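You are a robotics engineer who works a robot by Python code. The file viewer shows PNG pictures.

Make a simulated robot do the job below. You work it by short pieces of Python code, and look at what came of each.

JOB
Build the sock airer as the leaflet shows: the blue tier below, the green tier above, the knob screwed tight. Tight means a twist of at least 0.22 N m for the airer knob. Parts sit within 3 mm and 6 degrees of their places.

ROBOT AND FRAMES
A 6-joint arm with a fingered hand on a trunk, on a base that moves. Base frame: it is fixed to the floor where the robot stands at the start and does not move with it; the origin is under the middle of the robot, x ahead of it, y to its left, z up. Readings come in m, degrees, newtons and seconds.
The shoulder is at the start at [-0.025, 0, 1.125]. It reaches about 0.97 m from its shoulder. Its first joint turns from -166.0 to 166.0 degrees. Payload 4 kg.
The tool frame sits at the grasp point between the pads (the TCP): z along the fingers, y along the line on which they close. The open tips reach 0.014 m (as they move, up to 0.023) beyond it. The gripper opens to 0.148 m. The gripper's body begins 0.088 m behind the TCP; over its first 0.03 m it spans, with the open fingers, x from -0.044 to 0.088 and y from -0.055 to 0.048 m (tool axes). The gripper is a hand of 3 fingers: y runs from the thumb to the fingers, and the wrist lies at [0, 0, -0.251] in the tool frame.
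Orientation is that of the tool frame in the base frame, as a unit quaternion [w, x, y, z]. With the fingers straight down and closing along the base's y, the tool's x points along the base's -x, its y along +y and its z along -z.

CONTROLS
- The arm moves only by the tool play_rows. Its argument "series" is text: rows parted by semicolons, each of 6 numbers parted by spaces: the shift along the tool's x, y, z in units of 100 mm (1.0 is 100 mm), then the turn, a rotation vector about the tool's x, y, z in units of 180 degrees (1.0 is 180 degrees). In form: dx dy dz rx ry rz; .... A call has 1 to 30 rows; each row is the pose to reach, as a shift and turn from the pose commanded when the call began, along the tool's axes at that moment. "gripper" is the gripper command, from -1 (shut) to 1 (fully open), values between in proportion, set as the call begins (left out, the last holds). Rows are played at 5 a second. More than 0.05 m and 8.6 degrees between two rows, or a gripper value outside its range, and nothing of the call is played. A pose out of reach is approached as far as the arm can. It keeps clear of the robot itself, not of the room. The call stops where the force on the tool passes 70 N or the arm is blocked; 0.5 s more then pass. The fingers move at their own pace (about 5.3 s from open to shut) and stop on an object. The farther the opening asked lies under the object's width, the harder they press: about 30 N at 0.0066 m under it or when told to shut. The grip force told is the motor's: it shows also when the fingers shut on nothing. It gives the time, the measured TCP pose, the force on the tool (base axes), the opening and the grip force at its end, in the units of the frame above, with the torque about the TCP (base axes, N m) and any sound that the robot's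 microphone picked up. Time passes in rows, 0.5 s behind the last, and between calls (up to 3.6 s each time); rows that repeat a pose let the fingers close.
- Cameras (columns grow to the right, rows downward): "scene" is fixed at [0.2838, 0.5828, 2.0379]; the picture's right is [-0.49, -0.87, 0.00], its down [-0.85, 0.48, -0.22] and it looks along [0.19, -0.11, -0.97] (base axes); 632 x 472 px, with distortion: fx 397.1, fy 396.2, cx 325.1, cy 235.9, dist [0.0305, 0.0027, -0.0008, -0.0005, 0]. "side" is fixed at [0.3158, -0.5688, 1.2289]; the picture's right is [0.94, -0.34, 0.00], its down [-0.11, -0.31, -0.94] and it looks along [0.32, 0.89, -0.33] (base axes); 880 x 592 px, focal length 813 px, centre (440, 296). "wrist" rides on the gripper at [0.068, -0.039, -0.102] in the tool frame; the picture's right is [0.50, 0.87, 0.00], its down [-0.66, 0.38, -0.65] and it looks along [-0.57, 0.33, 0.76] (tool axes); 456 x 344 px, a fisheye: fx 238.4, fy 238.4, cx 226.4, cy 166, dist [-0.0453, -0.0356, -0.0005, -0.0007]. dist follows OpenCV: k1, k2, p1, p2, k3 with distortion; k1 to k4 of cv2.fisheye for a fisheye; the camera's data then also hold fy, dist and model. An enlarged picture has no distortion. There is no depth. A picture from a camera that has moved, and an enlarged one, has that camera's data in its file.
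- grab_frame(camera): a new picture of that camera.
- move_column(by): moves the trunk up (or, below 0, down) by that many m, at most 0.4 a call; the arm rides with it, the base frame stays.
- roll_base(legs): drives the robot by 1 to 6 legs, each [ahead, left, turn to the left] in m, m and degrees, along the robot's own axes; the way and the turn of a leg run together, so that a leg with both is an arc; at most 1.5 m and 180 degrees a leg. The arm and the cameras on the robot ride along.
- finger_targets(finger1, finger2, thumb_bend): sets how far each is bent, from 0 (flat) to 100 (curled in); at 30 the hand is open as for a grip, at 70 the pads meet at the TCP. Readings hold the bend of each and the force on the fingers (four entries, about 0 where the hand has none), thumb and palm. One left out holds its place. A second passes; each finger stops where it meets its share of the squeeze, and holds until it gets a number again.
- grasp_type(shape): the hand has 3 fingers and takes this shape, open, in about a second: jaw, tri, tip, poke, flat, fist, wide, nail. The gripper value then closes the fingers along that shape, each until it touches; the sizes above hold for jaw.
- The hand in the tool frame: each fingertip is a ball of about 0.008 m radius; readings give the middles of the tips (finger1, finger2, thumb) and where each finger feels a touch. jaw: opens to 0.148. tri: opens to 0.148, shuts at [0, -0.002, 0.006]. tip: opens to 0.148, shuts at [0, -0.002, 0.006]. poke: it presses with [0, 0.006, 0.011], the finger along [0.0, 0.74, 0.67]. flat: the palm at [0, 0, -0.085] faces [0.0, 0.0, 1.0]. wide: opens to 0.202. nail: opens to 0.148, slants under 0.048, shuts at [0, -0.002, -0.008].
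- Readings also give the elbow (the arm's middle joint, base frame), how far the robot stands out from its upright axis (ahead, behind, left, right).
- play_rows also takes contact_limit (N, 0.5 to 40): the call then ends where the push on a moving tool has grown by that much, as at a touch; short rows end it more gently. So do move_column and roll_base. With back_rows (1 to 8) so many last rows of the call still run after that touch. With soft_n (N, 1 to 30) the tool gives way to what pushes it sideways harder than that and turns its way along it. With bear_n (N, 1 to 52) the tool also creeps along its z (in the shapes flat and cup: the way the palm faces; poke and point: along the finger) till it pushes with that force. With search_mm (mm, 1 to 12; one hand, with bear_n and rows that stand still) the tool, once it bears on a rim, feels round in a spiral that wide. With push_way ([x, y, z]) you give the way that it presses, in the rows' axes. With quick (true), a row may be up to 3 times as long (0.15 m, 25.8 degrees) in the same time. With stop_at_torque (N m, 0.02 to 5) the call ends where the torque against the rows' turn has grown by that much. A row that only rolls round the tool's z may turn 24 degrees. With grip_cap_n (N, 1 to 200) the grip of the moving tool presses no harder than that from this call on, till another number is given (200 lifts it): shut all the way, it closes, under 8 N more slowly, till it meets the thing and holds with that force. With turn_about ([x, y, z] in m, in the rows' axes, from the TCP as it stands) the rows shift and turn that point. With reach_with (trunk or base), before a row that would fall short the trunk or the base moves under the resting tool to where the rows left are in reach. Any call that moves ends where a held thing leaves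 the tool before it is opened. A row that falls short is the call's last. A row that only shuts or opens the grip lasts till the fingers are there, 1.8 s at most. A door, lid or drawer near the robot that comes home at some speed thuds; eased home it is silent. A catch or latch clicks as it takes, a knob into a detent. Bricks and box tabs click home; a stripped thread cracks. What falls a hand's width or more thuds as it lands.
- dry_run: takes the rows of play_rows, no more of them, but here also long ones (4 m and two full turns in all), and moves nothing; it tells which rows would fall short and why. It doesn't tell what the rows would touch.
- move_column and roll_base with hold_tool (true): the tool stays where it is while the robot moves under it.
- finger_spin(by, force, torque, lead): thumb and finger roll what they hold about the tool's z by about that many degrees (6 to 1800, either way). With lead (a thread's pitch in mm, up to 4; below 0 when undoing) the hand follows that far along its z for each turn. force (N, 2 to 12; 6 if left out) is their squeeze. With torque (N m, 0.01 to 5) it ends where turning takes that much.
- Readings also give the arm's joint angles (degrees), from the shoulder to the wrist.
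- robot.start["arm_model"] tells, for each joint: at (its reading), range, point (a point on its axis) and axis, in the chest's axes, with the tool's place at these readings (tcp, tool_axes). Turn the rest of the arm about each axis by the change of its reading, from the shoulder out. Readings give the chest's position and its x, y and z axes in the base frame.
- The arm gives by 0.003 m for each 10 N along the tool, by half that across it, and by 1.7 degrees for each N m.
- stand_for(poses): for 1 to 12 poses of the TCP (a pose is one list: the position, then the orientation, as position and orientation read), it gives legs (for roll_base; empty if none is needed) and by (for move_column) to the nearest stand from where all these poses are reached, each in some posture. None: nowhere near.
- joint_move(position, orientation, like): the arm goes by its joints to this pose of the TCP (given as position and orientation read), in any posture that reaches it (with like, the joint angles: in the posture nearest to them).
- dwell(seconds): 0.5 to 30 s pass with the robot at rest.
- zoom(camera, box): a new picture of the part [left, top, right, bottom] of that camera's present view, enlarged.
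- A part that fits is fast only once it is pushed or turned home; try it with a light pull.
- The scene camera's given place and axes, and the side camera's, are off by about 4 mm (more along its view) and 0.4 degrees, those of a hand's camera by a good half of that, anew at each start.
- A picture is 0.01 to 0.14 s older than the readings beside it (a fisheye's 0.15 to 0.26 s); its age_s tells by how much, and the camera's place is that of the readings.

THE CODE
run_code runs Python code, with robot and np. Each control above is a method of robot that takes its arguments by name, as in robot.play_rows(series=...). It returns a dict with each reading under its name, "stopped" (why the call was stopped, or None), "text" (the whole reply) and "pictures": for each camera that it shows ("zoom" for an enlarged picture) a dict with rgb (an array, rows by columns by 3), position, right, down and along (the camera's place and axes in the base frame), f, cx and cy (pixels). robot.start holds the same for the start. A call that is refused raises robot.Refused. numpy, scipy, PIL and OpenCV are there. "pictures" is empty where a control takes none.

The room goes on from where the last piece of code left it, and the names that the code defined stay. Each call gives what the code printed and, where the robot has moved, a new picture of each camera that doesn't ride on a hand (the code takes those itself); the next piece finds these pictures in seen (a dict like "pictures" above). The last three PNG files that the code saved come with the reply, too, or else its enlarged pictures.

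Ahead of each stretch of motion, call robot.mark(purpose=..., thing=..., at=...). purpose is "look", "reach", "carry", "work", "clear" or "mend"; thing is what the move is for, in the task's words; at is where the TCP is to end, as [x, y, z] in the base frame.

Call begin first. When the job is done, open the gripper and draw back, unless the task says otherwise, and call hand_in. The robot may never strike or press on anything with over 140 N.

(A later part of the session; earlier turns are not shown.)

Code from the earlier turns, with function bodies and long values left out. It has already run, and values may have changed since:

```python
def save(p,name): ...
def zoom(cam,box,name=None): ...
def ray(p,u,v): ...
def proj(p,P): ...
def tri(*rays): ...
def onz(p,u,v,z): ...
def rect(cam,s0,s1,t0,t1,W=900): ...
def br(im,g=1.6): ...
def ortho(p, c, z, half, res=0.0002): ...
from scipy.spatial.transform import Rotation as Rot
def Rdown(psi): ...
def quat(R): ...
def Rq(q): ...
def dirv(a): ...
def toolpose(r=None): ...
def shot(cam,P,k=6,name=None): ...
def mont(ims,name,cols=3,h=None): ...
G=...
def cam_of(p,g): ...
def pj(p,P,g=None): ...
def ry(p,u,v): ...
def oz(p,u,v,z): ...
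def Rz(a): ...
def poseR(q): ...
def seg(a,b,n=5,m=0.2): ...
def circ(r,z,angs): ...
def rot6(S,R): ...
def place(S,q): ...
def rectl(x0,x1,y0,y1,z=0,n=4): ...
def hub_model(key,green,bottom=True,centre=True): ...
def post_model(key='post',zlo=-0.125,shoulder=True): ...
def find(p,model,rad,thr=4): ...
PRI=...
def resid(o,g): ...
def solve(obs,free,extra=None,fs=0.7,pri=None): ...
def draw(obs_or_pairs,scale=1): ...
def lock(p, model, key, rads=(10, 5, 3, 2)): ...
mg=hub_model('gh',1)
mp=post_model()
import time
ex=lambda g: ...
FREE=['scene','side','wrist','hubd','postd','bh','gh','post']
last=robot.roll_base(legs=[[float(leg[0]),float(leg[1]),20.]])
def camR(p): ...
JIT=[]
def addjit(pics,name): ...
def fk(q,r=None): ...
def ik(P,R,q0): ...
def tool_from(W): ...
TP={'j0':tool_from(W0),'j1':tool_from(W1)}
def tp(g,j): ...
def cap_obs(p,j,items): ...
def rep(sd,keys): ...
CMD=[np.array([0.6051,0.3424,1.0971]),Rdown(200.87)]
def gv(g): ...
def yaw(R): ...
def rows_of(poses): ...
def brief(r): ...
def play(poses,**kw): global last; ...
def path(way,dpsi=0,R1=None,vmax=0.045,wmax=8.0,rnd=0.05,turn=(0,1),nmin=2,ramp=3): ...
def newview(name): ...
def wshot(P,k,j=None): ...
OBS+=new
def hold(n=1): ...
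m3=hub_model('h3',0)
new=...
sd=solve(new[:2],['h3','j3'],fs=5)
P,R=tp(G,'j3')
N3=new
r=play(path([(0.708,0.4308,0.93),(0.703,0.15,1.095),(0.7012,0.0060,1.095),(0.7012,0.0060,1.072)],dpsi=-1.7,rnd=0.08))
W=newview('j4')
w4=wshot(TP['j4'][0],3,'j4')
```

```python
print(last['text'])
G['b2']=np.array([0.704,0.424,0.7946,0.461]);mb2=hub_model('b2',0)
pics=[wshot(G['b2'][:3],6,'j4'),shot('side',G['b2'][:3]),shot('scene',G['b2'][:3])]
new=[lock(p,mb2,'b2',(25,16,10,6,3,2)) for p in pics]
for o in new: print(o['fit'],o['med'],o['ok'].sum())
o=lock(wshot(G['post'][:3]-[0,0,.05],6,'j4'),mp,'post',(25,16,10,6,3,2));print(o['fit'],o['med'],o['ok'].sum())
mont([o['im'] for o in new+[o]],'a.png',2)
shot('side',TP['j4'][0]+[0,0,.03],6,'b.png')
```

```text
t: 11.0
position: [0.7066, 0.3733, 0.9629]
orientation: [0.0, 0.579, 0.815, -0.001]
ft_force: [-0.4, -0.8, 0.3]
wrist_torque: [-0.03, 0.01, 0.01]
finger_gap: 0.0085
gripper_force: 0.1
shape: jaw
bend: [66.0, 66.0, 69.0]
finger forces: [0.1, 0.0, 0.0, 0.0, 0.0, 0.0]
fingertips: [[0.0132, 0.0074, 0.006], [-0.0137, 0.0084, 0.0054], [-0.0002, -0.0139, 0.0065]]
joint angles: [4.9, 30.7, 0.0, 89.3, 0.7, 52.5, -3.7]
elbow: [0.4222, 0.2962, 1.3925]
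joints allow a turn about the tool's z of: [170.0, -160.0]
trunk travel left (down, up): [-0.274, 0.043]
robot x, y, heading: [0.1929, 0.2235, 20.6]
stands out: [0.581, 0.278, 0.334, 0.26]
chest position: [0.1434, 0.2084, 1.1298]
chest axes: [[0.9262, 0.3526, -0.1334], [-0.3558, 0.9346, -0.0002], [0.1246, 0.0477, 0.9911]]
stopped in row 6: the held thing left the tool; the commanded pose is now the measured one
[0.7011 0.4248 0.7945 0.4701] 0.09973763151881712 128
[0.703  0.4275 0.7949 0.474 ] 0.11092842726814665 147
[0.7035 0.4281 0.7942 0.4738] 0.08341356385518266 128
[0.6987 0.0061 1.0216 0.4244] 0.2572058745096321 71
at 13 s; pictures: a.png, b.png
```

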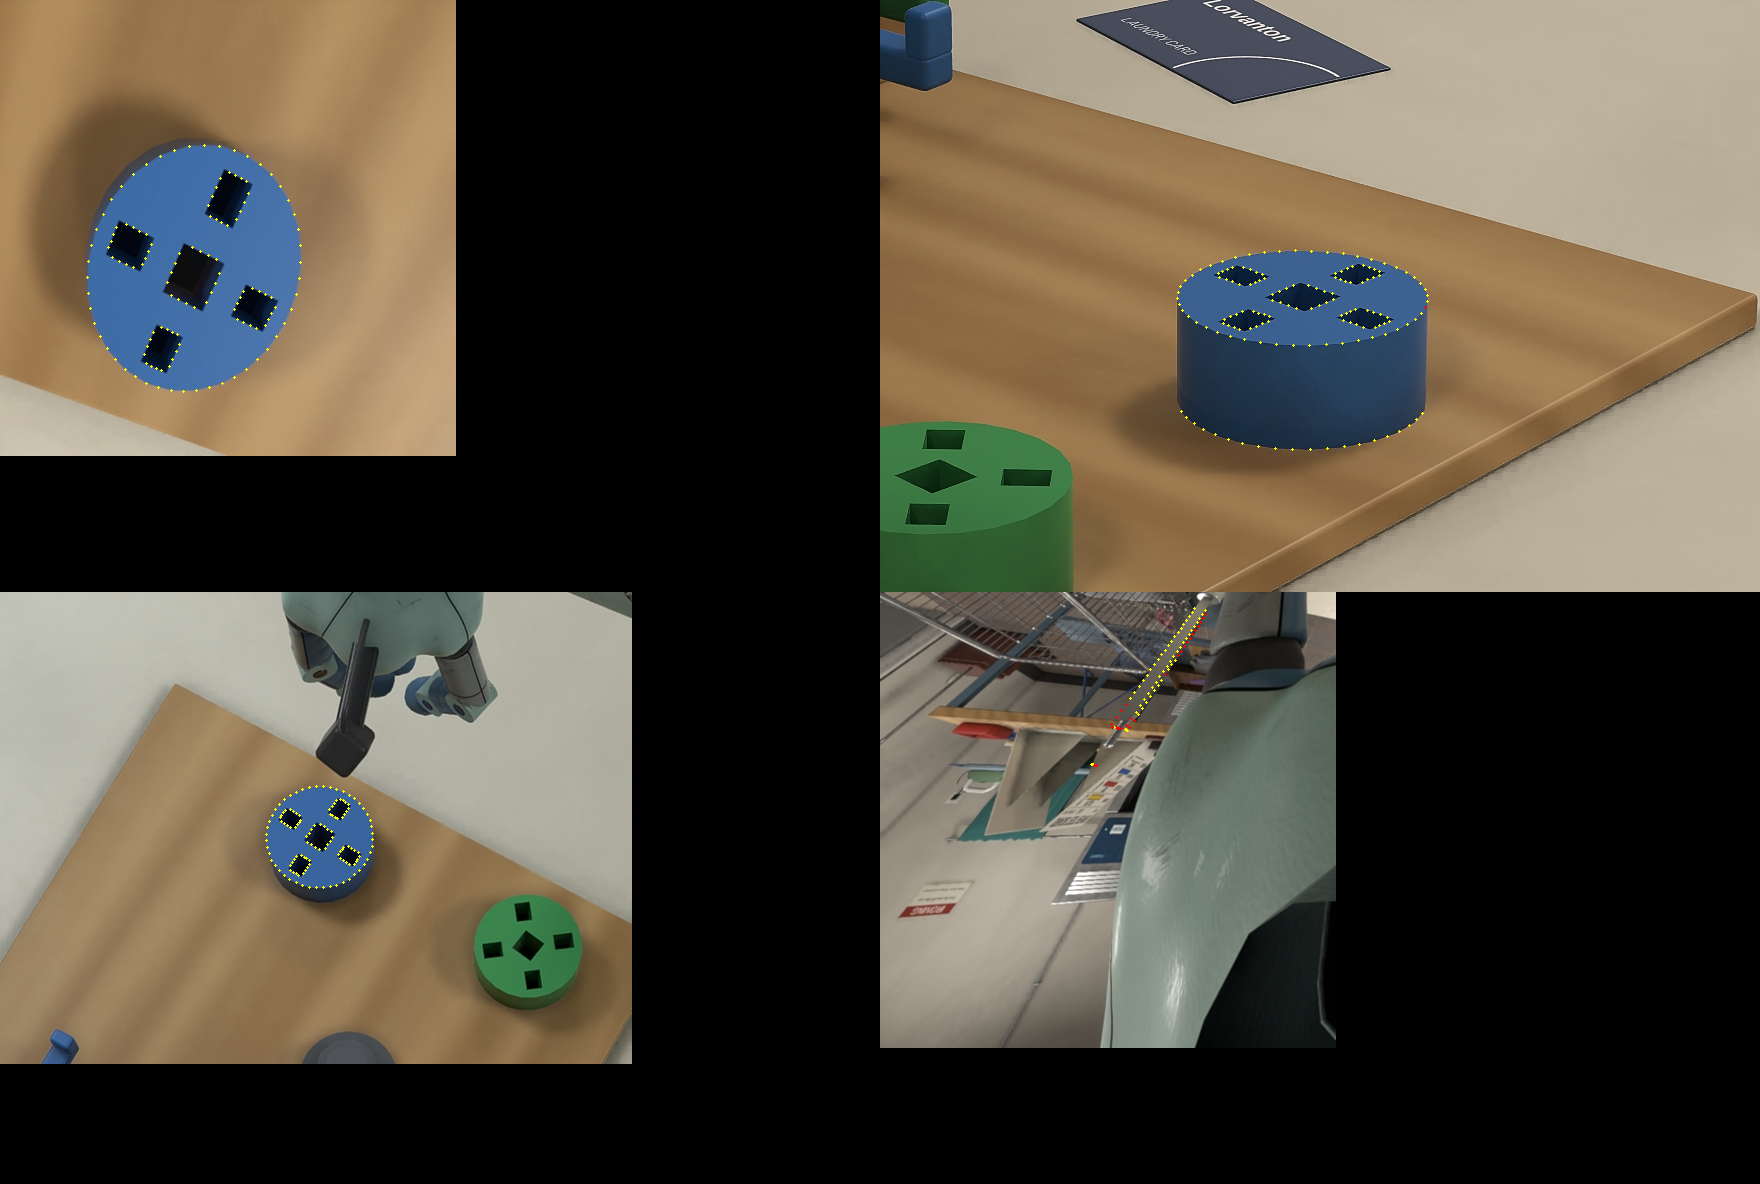

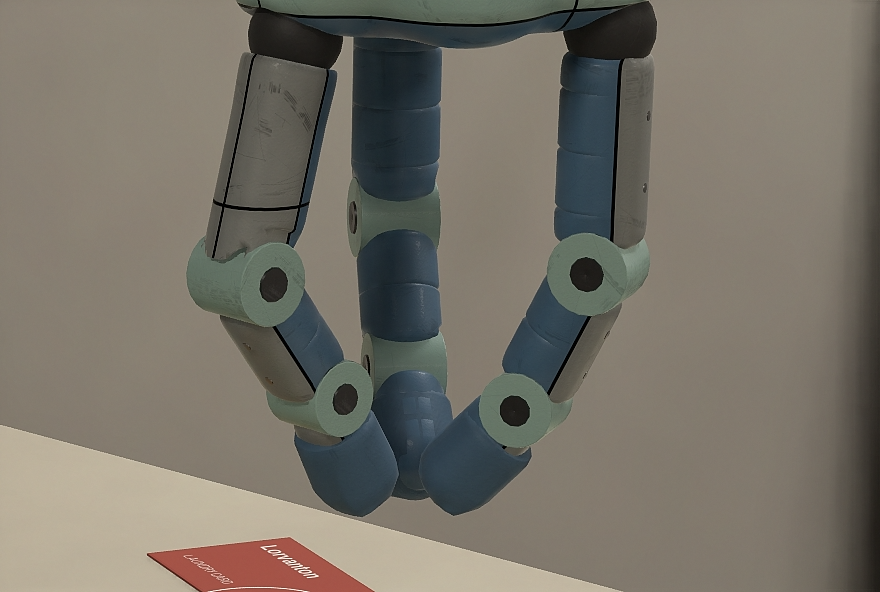

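```python
OBS+=N3+new
FREE+=['h3','b2']
ex=lambda g:[(g['bh'][2]-g['gh'][2])/0.00005,(g['b2'][2]-g['gh'][2])/0.00005]
for j in JIT[1:]: PRI[j]=(np.zeros(6),np.array([.0007]*3+[.003]*3))
solve(OBS,FREE+JIT,ex,fs=30);sd=solve(OBS,FREE+JIT,ex,fs=2);rep(sd,FREE+JIT)
for j in JIT: 
    P,R=tp(G,j);print(j,P,yaw(R),R[:,2],'| cam',TP[j][0],TP[j][1][:,2])
print(toolpose()[1][:,2])
```

```text
scene [ 0.005   0.0024 -0.0005  0.0004  0.0001 -0.0019] [0.0015 0.002  0.0024 0.0013 0.001  0.0019]
side [ 0.0027  0.0082 -0.005   0.0003 -0.002  -0.0017] [0.0019 0.0019 0.0018 0.0004 0.0003 0.0019]
wrist [ 0.0043 -0.0011 -0.0033  0.0024  0.0013 -0.0016] [0.0003 0.0003 0.0018 0.0014 0.0012 0.002 ]
hubd [0.0293 0.0125 0.0104 0.0084 0.0194 0.0259] [0.0001 0.0001 0.     0.     0.     0.0001]
postd [0.012  0.0249 0.134  0.0145] [0.     0.0002 0.001  0.001 ]
bh [0.7066 0.4292 0.7932 0.46  ] [0.0005 0.0005 0.002  0.0024]
gh [0.5924 0.3585 0.7932 1.1831] [0.0005 0.0005 0.002  0.0024]
post [0.7008 0.0041 1.0093 0.4297] [0.0008 0.0008 0.0019 0.0039]
hand [ 0.0664 -0.0451  0.0092  0.0782 -0.0133  0.0084] [0.0002 0.0019 0.0002 0.0002 0.0019 0.0002]
h3 [0.7102 0.4305 0.794  0.4592 0.0009 0.0036] [0.0005 0.0005 0.002  0.0028 0.0016 0.0015]
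b2 [0.703  0.4268 0.7932 0.4719] [0.0005 0.0005 0.002  0.003 ]
j0 [ 0.0017  0.0022 -0.0013  0.0014 -0.0019  0.0029] [0.001  0.0011 0.0005 0.0015 0.0012 0.0016]
j1 [-0.0014 -0.0017  0.0008 -0.0043  0.001  -0.0015] [0.0005 0.0006 0.0005 0.0013 0.0012 0.0015]
j2 [ 0.0004 -0.0001 -0.0005  0.0001 -0.0012  0.002 ] [0.0004 0.0005 0.0004 0.0021 0.0018 0.0016]
j3 [ 0.0002  0.0005  0.0001  0.0008 -0.0019  0.0009] [0.0004 0.0005 0.0005 0.0019 0.0018 0.0017]
j4 [ 0.0006  0.0009 -0.0001  0.0042 -0.0029  0.002 ] [0.0006 0.0006 0.0004 0.0022 0.0021 0.0024]
[0.1, 0.15, 0.1, 0.08, 0.11, 0.18, 0.05, 0.08, 0.15, 0.12, 0.13, 0.06, 0.13, 0.21, 0.54, 4.22, 0.55, 0.5, 0.66, 0.16, 0.22, 0.15, 0.11, 0.2, 0.12, 0.11, 0.12]
j0 [ 0.4255 -0.0373  1.0976] -179.86111290237847 [ 0.001   0.0028 -1.    ] | cam [ 0.4237 -0.0398  1.0987] [-0.0009  0.0014 -1.    ]
j1 [0.6036 0.34   1.0976] -159.20778774446248 [-0.0013 -0.0064 -1.    ] | cam [0.6051 0.3422 1.0971] [-0.0003 -0.002  -1.    ]
j2 [0.7066 0.4291 0.8502] 109.99215972218128 [-0.0018 -0.     -1.    ] | cam [0.7059 0.4291 0.8506] [-0.003  -0.0002 -1.    ]
j3 [0.7094 0.4298 0.7944] 109.91883015048228 [-0.0011  0.0018 -1.    ] | cam [0.709  0.4291 0.7942] [-0.003  0.001 -1.   ]
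j4 [0.7072 0.3753 0.9619] 109.41721011804745 [-0.0017 -0.0005 -1.    ] | cam [0.7063 0.3739 0.9621] [-0.0047 -0.0046 -1.    ]
[-0.0012 -0.0016 -1.    ]
at 13 s; pictures: none, as the robot has not moved
```

```python
CMD[:]=[np.array([0.7072,0.3750,0.962]),Rdown(109.35)]
robot.mark(purpose='mend',thing='blue hub',at=[0.703,0.4268,0.788])
pl=path([(0.7025,0.4275,0.88),(0.7025,0.4275,0.788)],vmax=0.0125);print(len(pl))
play(pl,gripper=gv(0.080))
P,R=toolpose()
if last['finger_gap']>0.07 and np.linalg.norm(P[:2]-G['b2'][:2])<0.005:
    r=play(hold(2),gripper=gv(0.051),grip_cap_n=10)
    print(r['fingertips'],r['bend'])
shot('side',(0.703,0.427,0.80),6,'a.png')
W=robot.grab_frame(camera='wrist')['pictures']['wrist'];save(W,'b.png');print(tool_from(W))
```

```text
18
t 17.3 stop None P [0.6993 0.4251 0.7887] yaw 109.22 err mm [-3.2 -2.4  0.7] deg [-0.25  0.04 -0.13] F [0.1, -0.5, -0.1] T [-0.02, -0.01, -0.01] gap 0.0798 grip 0.0 [0.0, 0.0, 0.0, 0.1, 0.1, 0.0]
{"joints allow a turn about the tool's z of": [170.0, -170.0]}
t 18.2 stop None P [0.6993 0.4251 0.7886] yaw 109.22 err mm [-3.2 -2.4  0.6] deg [-0.25  0.04 -0.13] F [0.1, 0.3, 0.0] T [0.02, 0.01, -0.04] gap 0.056 grip 9.7 [7.5, 7.5, 0.0, 0.0, 7.2, 0.0]
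{'mean force': [-0.09, 0.03, -0.11], 'touch': [[0.0261, 0.0148, 0.0044], [-0.025, 0.0136, 0.006], [0.0001, -0.0293, 0.0046]], "joints allow a turn about the tool's z of": [170.0, -170.0]}
[[0.0309, 0.0169, 0.0047], [-0.0301, 0.0169, 0.005], [0.0007, -0.0343, 0.0045]] [56.0, 56.0, 55.0]
(array([0.6992, 0.4257, 0.7878]), array([[-0.3316,  0.9434, -0.0031],
       [ 0.9434,  0.3316, -0.0039],
       [-0.0027, -0.0042, -1.    ]]))
at 18 s; pictures: scene, side, a.png, b.png
```

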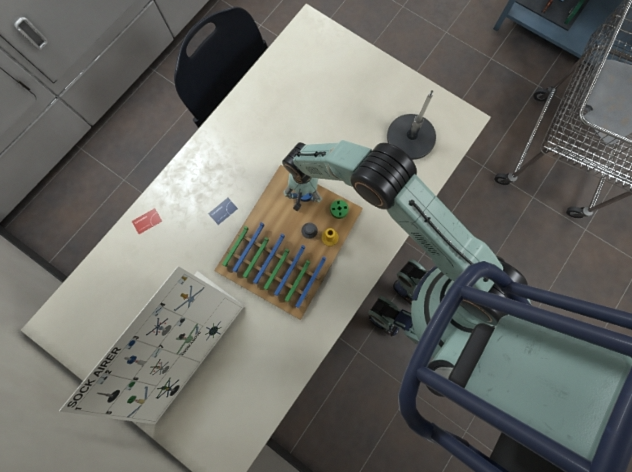

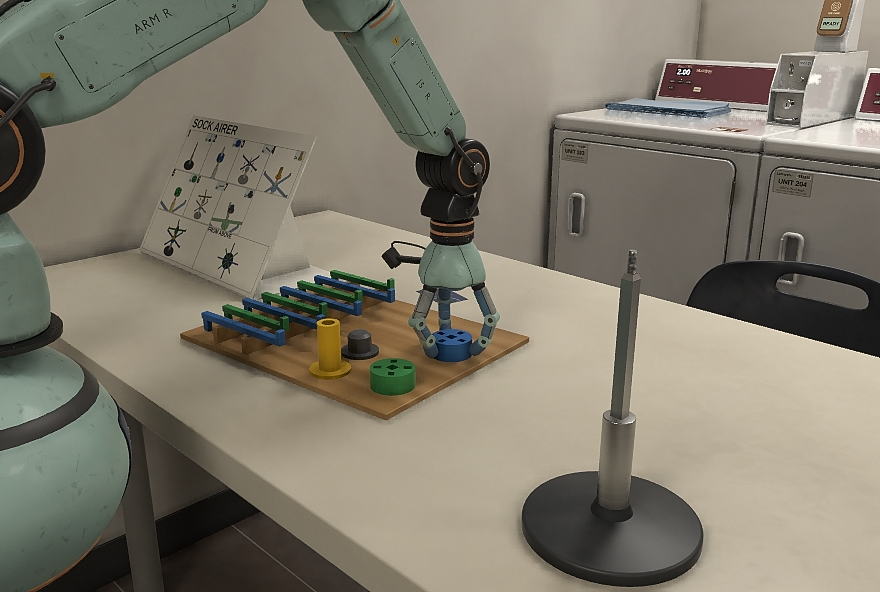

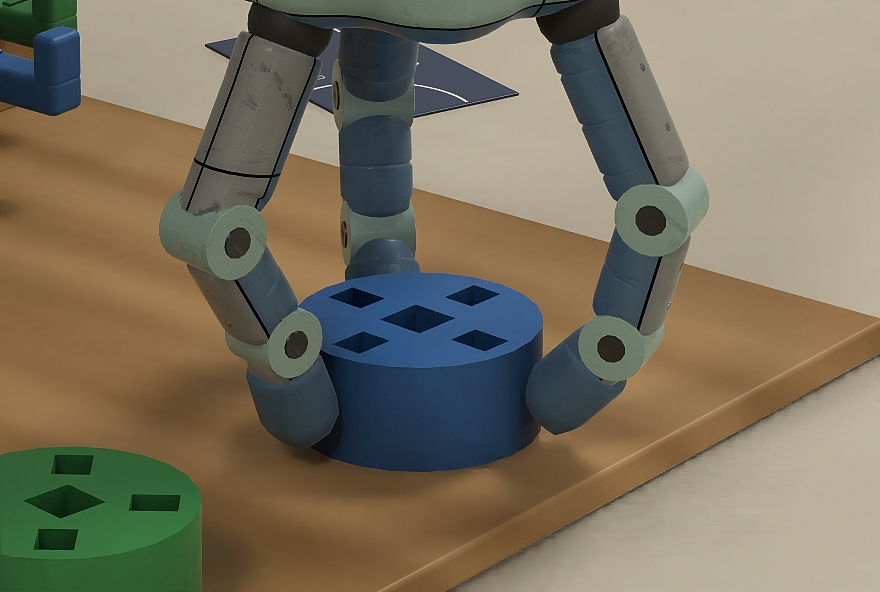

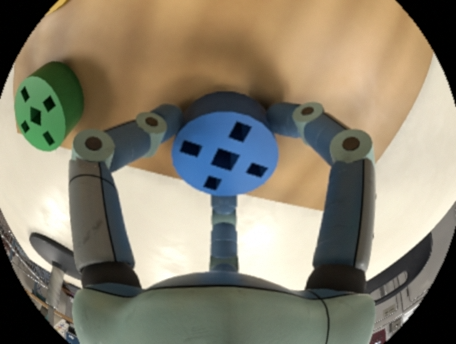

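```python
def inhand_hub(green=0,guess=None,k=3):
    # the hub's pose in the tool frame, from the wrist camera alone
    W=robot.grab_frame(camera='wrist')['pictures']['wrist'];P,R=tool_from(W)
    G['t']=np.r_[P+R@guess[:3],np.radians(yaw(R)+guess[3]),0,0];m=hub_model('t',green)
    p=wshot(G['t'][:3],k);o=lock(p,m,'t',(25,16,10,6,3,2));G['t']=o['fit'];solve([o],['t'])
    q=G['t'];out=np.r_[R.T@(q[:3]-P),np.degrees(q[3])-yaw(R)]
    print('in hand',out,'up',R.T@poseR(q)[:,2],'med',o['med'],o['ok'].sum());return out,o
ih,o=inhand_hub(0,np.array([0,0,-.006,27-109.3]))
CMD[0]=np.array([0.6998,0.4263,0.788])
robot.mark(purpose='carry',thing='blue hub',at=[0.7008,0.004,0.955])
r=play(path([CMD[0]+[0,0,0.025]],vmax=0.008,ramp=1.5));print(r['fingertips'])
ih,o2=inhand_hub(0,ih)
mont([o['im'],o2['im']],'a.png',2)
```

```text
in hand [  0.0007   0.0003  -0.0054 -82.5561] up [-0.0042 -0.0046 -1.    ] med 0.13686939306749069 127
t 19.5 stop None P [0.701  0.4232 0.8128] yaw 109.22 err mm [ 1.2 -3.1 -0.2] deg [-0.25  0.04 -0.13] F [-0.7, -1.0, -0.4] T [-0.01, 0.02, -0.01] gap 0.0559 grip 10.9 [7.7, 7.6, 0.0, 0.0, 7.5, 0.1]
{'touch': [[0.0262, 0.0138, 0.0057], [-0.0257, 0.0135, 0.0055], [-0.0001, -0.0291, 0.0049]], "joints allow a turn about the tool's z of": [170.0, -170.0]}
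[[0.0309, 0.0169, 0.0047], [-0.0301, 0.0169, 0.005], [0.0007, -0.0343, 0.0045]]
in hand [  0.0008   0.0003  -0.0058 -82.5315] up [-0.0047 -0.0064 -1.    ] med 0.14556119398005782 127
at 20 s; pictures: scene, side, a.png
```

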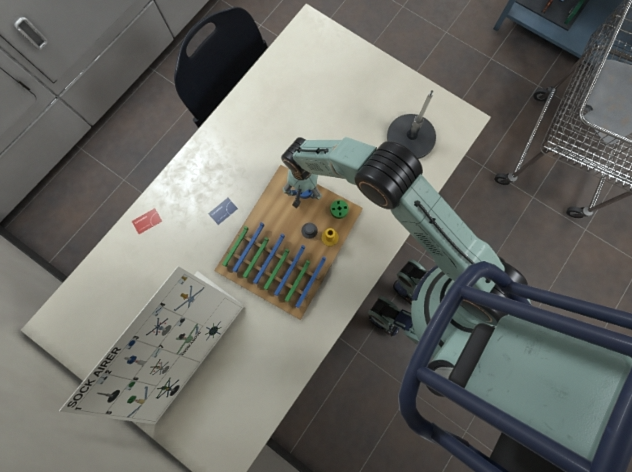

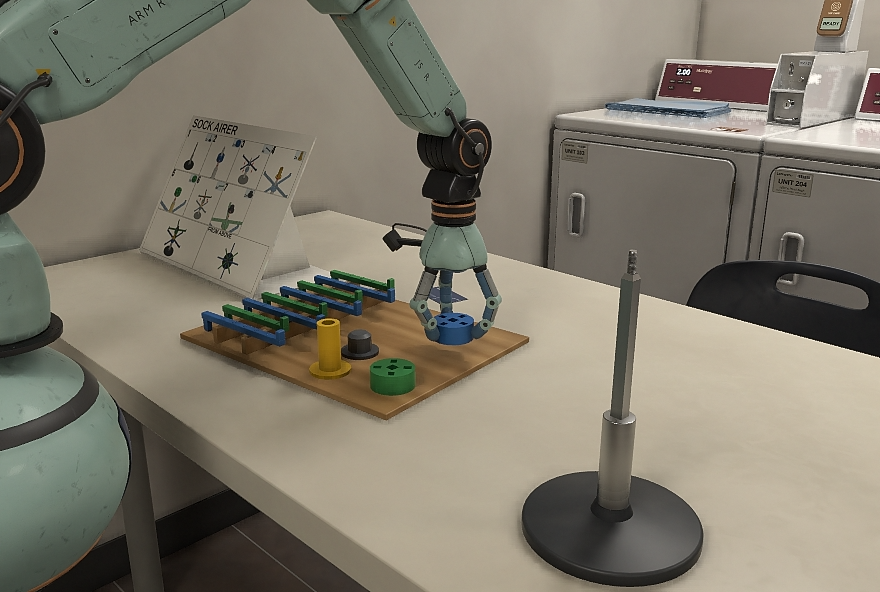

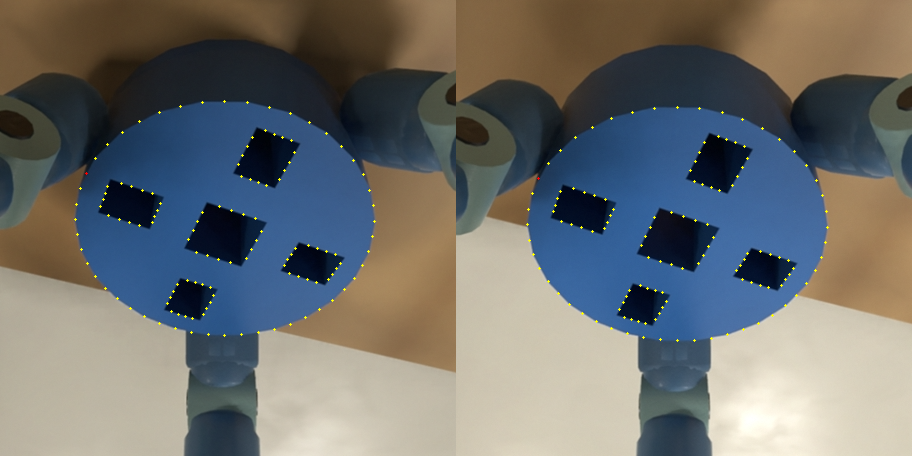

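```python
r=play(path([(0.70,0.426,0.92),(0.701,0.15,1.09),(0.7008,0.0050,1.09),(0.7008,0.0050,1.066)],dpsi=-2.2,rnd=0.08,vmax=0.04))
def hub_now(green=0,guess=None,show='a.png'):
    ih,ow=inhand_hub(green,guess)
    W=robot.grab_frame(camera='wrist')['pictures']['wrist'];P,R=tool_from(W)
    os_=lock(shot('side',G['t'][:3]-[0,0,.02]),ow['model'],'t',(25,16,10,6,3,2))
    G['jt']=np.zeros(6);PRI['jt']=(np.zeros(6),np.array([.0015]*3+[.003]*3));ow['p']['jit']='jt';TP['jt']=(P,R)
    obs=[ow,os_]
    solve(obs,['t','jt'],fs=10)
    return ih,obs
if r['stopped'] is None:
    ih,obs=hub_now(0,ih)
    print(G['t'],np.degrees(G['t'][3:]),G['jt'])
    pw=wshot(G['post'][:3]-[0,0,.04],4,'jt');op=lock(pw,mp,'post',(25,16,10,6,3,2));print(op['fit'],op['med'])
    mont([o['im'] for o in obs+[op]],'a.png',3)
```

```text
t 23.4 stop None P [0.7007 0.0027 1.0651] yaw 107.57 err mm [-0.1 -2.3 -0.9] deg [-0.16 -0.02  0.42] F [-0.8, 0.5, 0.1] T [0.01, 0.02, 0.02] gap 0.0559 grip 10.6 [7.6, 7.6, 0.0, 0.0, 7.4, 0.0]
{'touch': [[0.026, 0.0141, 0.0042], [-0.0262, 0.0142, 0.0052], [0.0004, -0.0293, 0.0048]], "joints allow a turn about the tool's z of": [210.0, -130.0]}
in hand [  0.0007   0.0002  -0.0057 -82.546 ] up [-0.0049 -0.0059 -1.    ] med 0.15011276169333404 126
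[ 0.7017  0.0065  1.0719  0.4366  0.0007 -0.0067] [25.0159  0.0415 -0.3838] [ 0.0005  0.0014 -0.0003  0.0006 -0.0011  0.0013]
[0.699  0.0035 1.009  0.4287] 0.1979651253147177
at 23 s; pictures: scene, side
```

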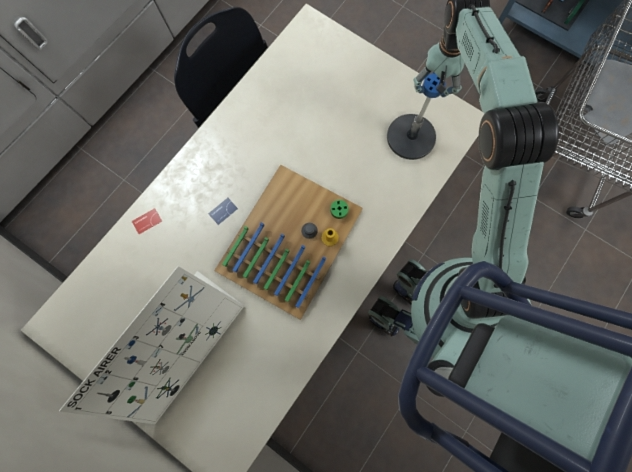

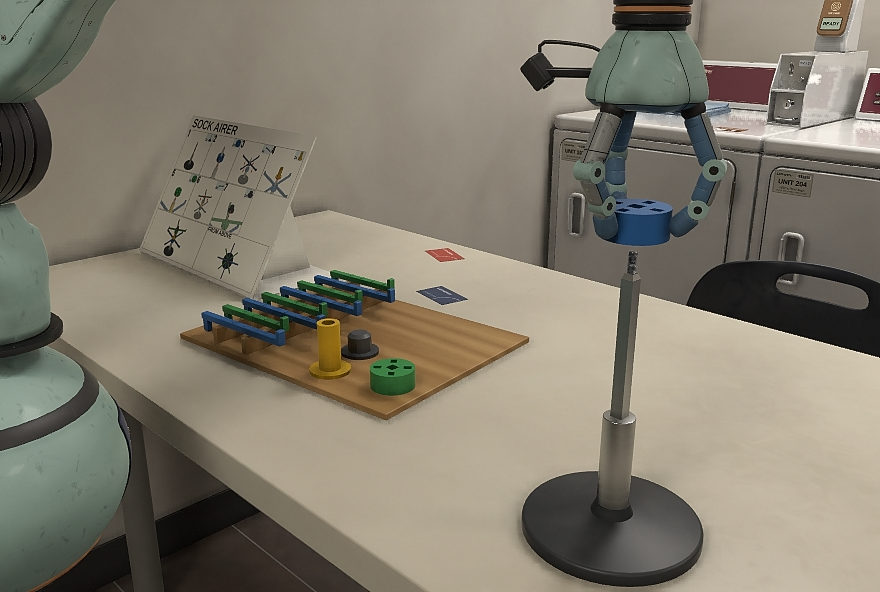

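```python
newview('j5');PRI['j5']=PRI['j4']
G['h5']=G['t'].copy();m5=hub_model('h5',0)
new=[lock(p,m5,'h5',(10,6,3,2)) for p in(wshot(G['h5'][:3],3,'j5'),shot('side',G['h5'][:3]-[0,0,.02]),shot('scene',G['h5'][:3]))]
new.append(lock(wshot(G['post'][:3]-[0,0,.04],4,'j5'),mp,'post',(16,10,6,3,2)))
for o in new: print(o['fit'],o['med'],o['ok'].sum())
OBS+=new;FREE+=['h5']
t=time.time();solve(OBS,FREE+JIT,ex,fs=20);sd=solve(OBS,FREE+JIT,ex,fs=1.5);rep(sd,FREE+JIT);print(time.time()-t)
mont(draw(new),'b.png',2)
print('hub - post',(G['h5'][:3]-G['post'][:3])*1e3,np.degrees(G['h5'][3]-G['post'][3]),poseR(G['h5'])[:,2]);print(tp(G,'j5'),CMD[0])
```

```text
[ 0.7009  0.005   1.0723  0.4347  0.0019 -0.0044] 0.1437859439885192 126
[ 0.7017  0.0066  1.0718  0.4378  0.0004 -0.0067] 0.11145159976831684 130
[ 0.7022  0.0068  1.0716  0.4377  0.0037 -0.0014] 0.11922242245753538 102
[0.6984 0.0017 1.0093 0.42  ] 0.278069667224429 49
scene [ 0.005   0.006   0.0006 -0.0019  0.0006 -0.0036] [0.0013 0.0018 0.0021 0.0012 0.0009 0.0015]
side [ 0.0011  0.0064 -0.0047  0.0003 -0.0018 -0.0024] [0.0014 0.0014 0.0018 0.0004 0.0003 0.0014]
wrist [ 0.0045 -0.0014 -0.0028  0.0008  0.0012 -0.0011] [0.0003 0.0003 0.0018 0.0013 0.0012 0.0018]
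hubd [0.0293 0.0125 0.0104 0.0084 0.0195 0.026 ] [0. 0. 0. 0. 0. 0.]
postd [0.012  0.0249 0.134  0.0145] [0.     0.0002 0.001  0.001 ]
bh [0.7064 0.429  0.7925 0.459 ] [0.0005 0.0005 0.0019 0.0021]
gh [0.5919 0.3583 0.7925 1.1821] [0.0004 0.0004 0.0019 0.0021]
post [0.7003 0.0031 1.009  0.4297] [0.0006 0.0006 0.0018 0.0036]
hand [ 0.0666 -0.0448  0.0096  0.0783 -0.0129  0.0086] [0.0002 0.0018 0.0003 0.0002 0.0018 0.0002]
h3 [0.71   0.4303 0.7933 0.4582 0.0008 0.0036] [0.0005 0.0005 0.0019 0.0025 0.0016 0.0015]
b2 [0.7028 0.4266 0.7924 0.471 ] [0.0005 0.0005 0.0019 0.0028]
h5 [ 0.7017  0.0062  1.0715  0.4352  0.001  -0.0074] [0.0006 0.0006 0.0018 0.0028 0.0011 0.0009]
j0 [ 0.0008  0.0016 -0.0008  0.     -0.0015  0.0027] [0.0007 0.0008 0.0004 0.0014 0.0012 0.0015]
j1 [-0.0017 -0.0019  0.0012 -0.0051  0.0011 -0.002 ] [0.0004 0.0005 0.0004 0.0013 0.0011 0.0014]
j2 [ 0.0005 -0.0003 -0.0006 -0.0004 -0.0001  0.0016] [0.0004 0.0005 0.0004 0.0021 0.0017 0.0015]
j3 [ 0.0003  0.0004 -0.      0.0004 -0.0007  0.0005] [0.0004 0.0005 0.0004 0.0019 0.0018 0.0016]
j4 [ 0.0004  0.0008 -0.      0.0034 -0.0022  0.0017] [0.0006 0.0006 0.0004 0.0021 0.0021 0.0024]
j5 [ 0.0004  0.0006 -0.0004  0.0035 -0.0046  0.002 ] [0.0005 0.0005 0.0004 0.0017 0.0017 0.0024]
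[0.11, 0.14, 0.16, 0.08, 0.11, 0.17, 0.08, 0.07, 0.14, 0.12, 0.15, 0.08, 0.14, 0.19, 0.63, 5.15, 0.55, 0.62, 0.21, 0.14, 0.22, 0.14, 0.11, 0.2, 0.1, 0.1, 0.11, 0.19, 0.14, 0.13, 0.32]
19.56305742263794
hub - post [ 1.4427  3.0778 62.5379] 0.31099766765030373 [-0.0063 -0.004   1.    ]
(array([0.7019, 0.0053, 1.0662]), array([[-0.3018,  0.9534,  0.0036],
       [ 0.9534,  0.3018,  0.0002],
       [-0.0009,  0.0035, -1.    ]])) [0.7008 0.005  1.066 ]
at 23 s; pictures: b.png
```

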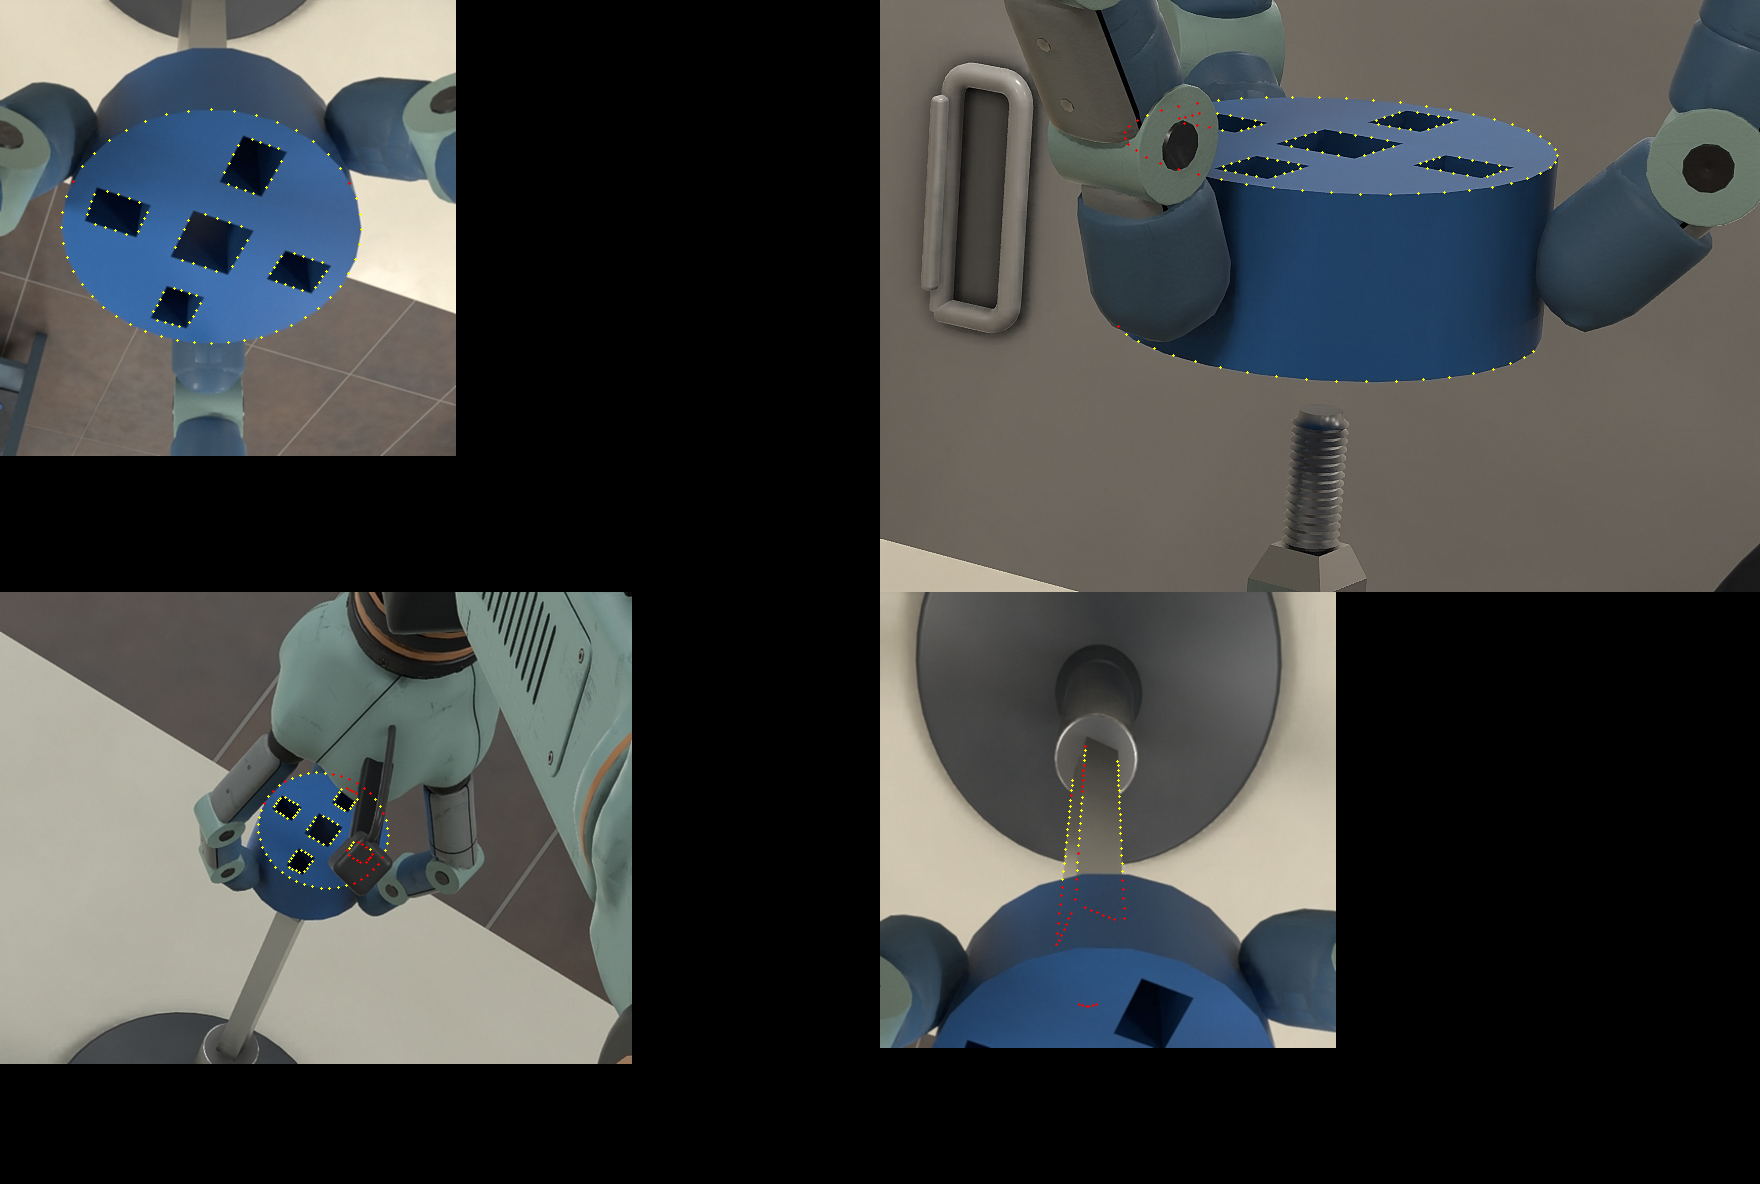

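```python
def meas_hub(green=0,guess=None,show='a.png',cams=('side','scene','wrist')):
    G['t']=np.array(guess,float);m=hub_model('t',green,centre=False);obs=[]
    G['jt']=np.zeros(6);PRI['jt']=(np.zeros(6),np.array([.0015]*3+[.004]*3))
    for c in cams:
        p=wshot(G['t'][:3],3,'jt') if c=='wrist' else shot(c,G['t'][:3]-[0,0,.012])
        o=lock(p,m,'t',(20,14,10,6,3,2))
        if o['med']<0.45 and o['ok'].sum()>35: obs.append(o)
        else: print('skip',c,o['med'],o['ok'].sum())
    G['t']=obs[0]['fit'].copy()
    solve(obs,['t','jt'],fs=10);sd=solve(obs,['t','jt'],fs=1)
    q=G['t'];print('hub',q[:3],'off mm',np.round((q[:2]-G['post'][:2])*1e3,2),'sd',np.round(sd['t'][:3]*1e3,2),'yaw',round(np.degrees(q[3]-G['post'][3]),2),'up',poseR(q)[:2,2])
    if show: mont(draw(obs),show,2)
    return q.copy()
def nudge(d,w=(0,0,0),n=2,**kw):
    P0,R0=CMD
    return play([(P0+np.array(d)*f,Rot.from_rotvec(np.array(w)*f).as_matrix()@R0) for f in np.linspace(1/n,1,n)],**kw)
nudge([-0.0015,-0.0031,-0.009],[-0.003,0.005,-0.005])
q=meas_hub(0,np.r_[G['post'][:2],1.0625,G['post'][3],0,0])
```

```text
t 24.1 stop None P [0.7004 0.0011 1.0573] yaw 107.00 err mm [ 1.1 -0.8  0.3] deg [-0.45  0.03  0.13] F [0.4, 0.3, -0.3] T [-0.02, -0.01, 0.02] gap 0.0559 grip 9.8 [7.5, 7.6, 0.0, 0.1, 7.3, 0.0]
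{'touch': [[0.0259, 0.0141, 0.0048], [-0.0258, 0.0138, 0.0052], [-0.0001, -0.0284, 0.0043]], "joints allow a turn about the tool's z of": [210.0, -130.0]}
hub [0.7011 0.0047 1.0634] off mm [0.84 1.56] sd [0.05 0.06 0.02] yaw -0.14 up [-0.004   0.0021]
at 24 s; pictures: scene, side, a.png
```

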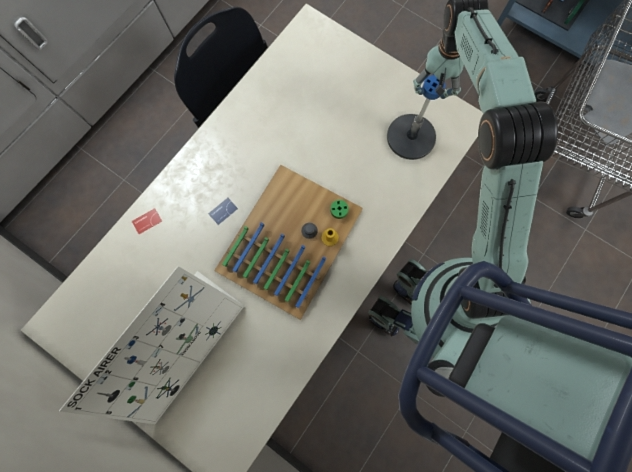

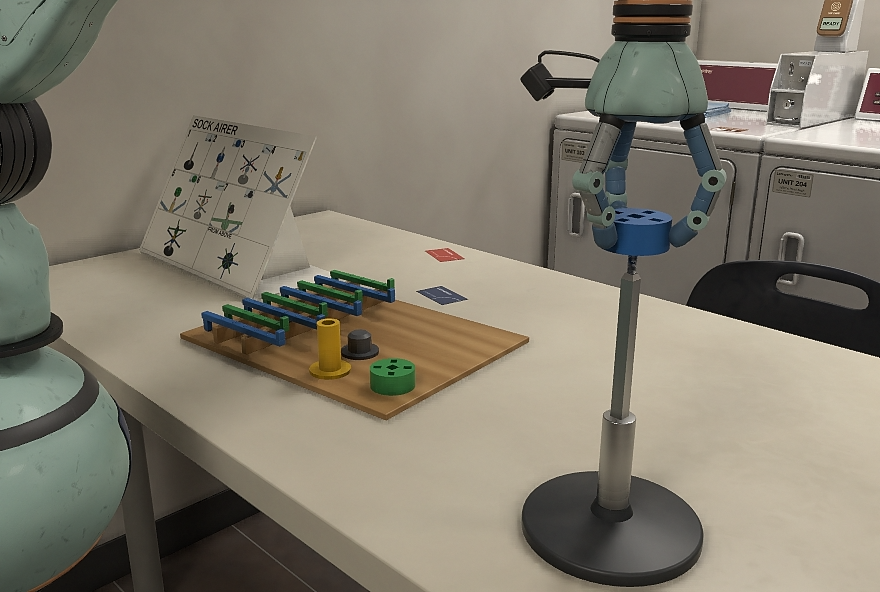

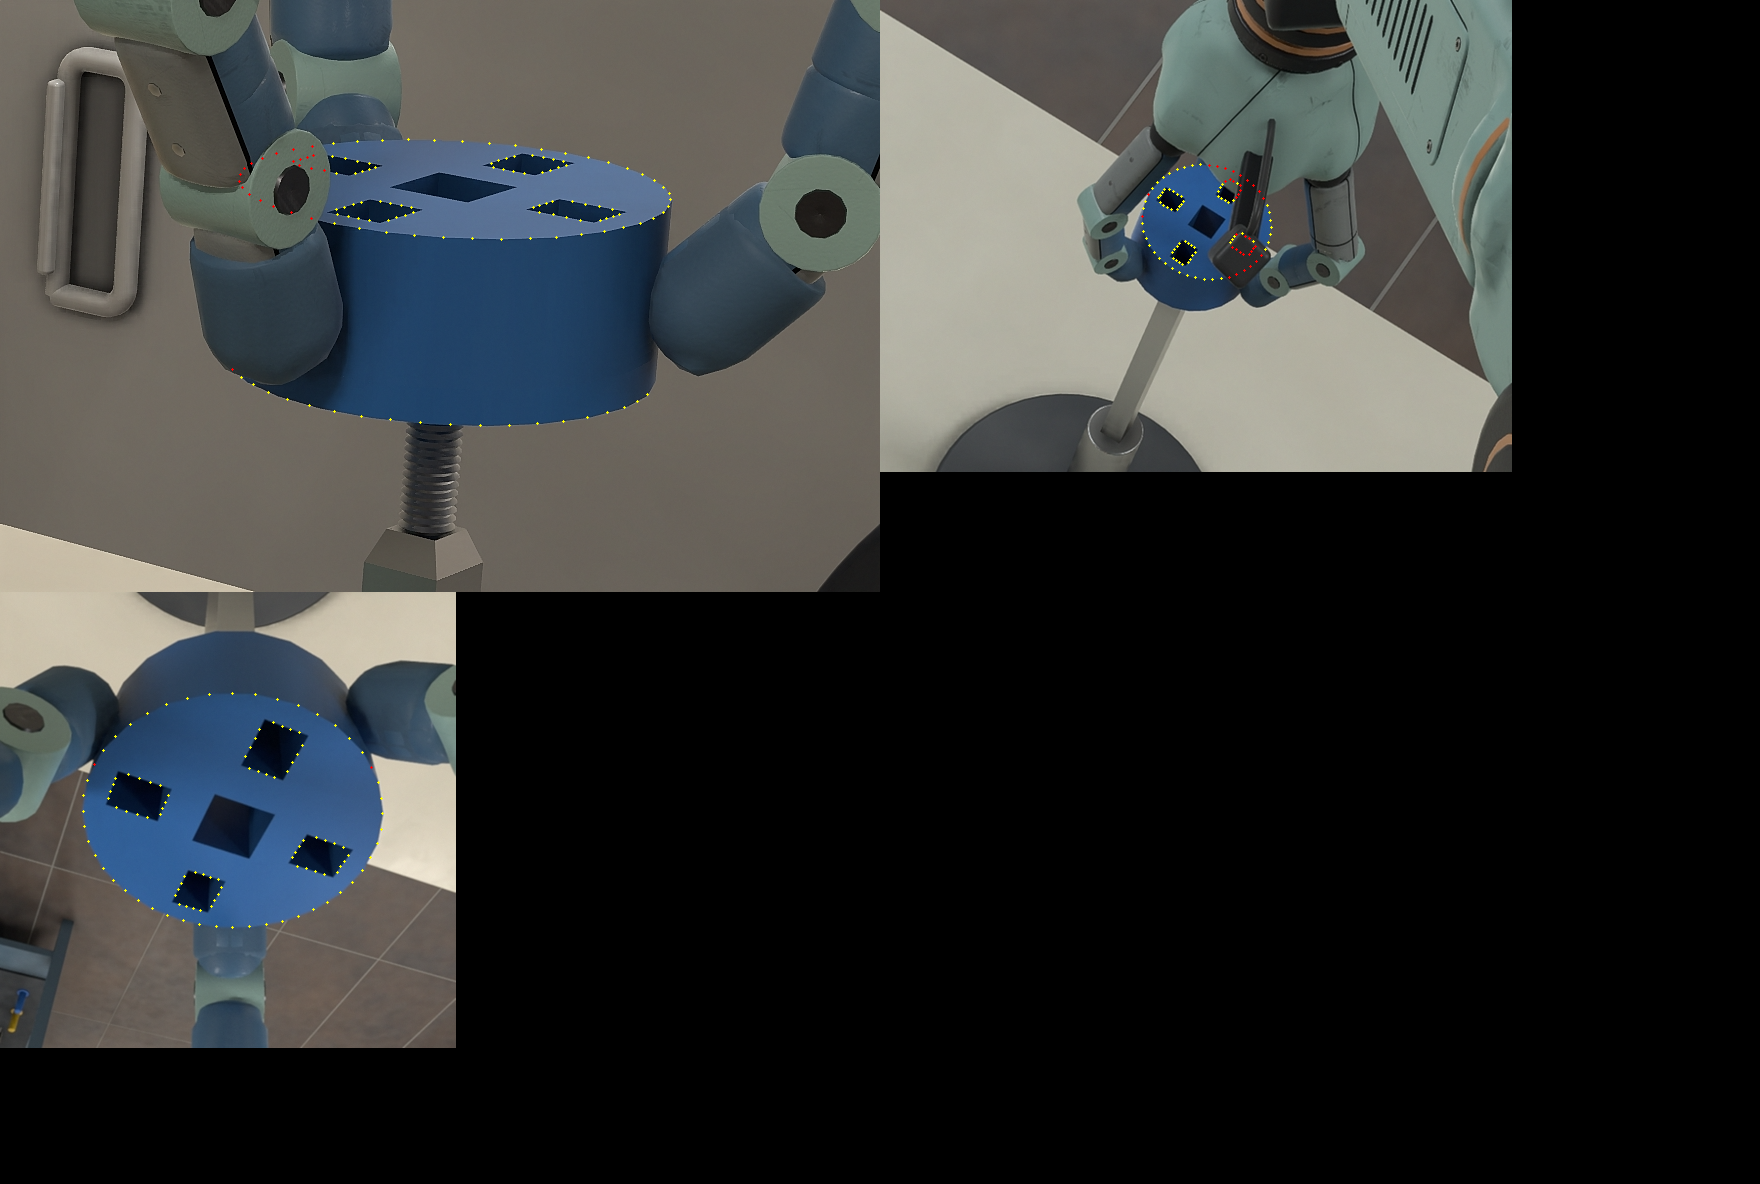

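```python
def descend(dxy,dz,w=(0,0,0),step=0.005,**kw):
    P0,R0=CMD;n=max(1,int(np.ceil(abs(dz)/step)));R1=Rot.from_rotvec(w).as_matrix()@R0
    return play([(P0+[dxy[0],dxy[1],dz*f],R1) for f in np.linspace(1/n,1,n)],**kw)
descend((-0.0008,-0.0015),-0.020,contact_limit=5)
q=meas_hub(0,np.r_[G['post'][:2],q[2]-0.020,G['post'][3],0,0],show=None)
```

```text
t 25.3 stop None P [ 0.7    -0.0006  1.0395] yaw 107.00 err mm [ 1.5 -1.   2.5] deg [-0.45  0.03  0.13] F [0.3, 0.5, -0.9] T [-0.02, -0.03, 0.01] gap 0.0559 grip 9.8 [7.5, 7.6, 0.0, 0.0, 7.4, 0.0]
{'touch': [[0.0259, 0.0138, 0.0051], [-0.0265, 0.0139, 0.0055], [0.0003, -0.0285, 0.0054]], "joints allow a turn about the tool's z of": [210.0, -130.0]}
hub [0.7007 0.0022 1.0442] off mm [ 0.45 -0.88] sd [0.06 0.07 0.03] yaw -0.24 up [-0.002   0.0052]
at 25 s; pictures: scene, side, 152_zoom.png, 153_zoom.png, 155_zoom.png
```

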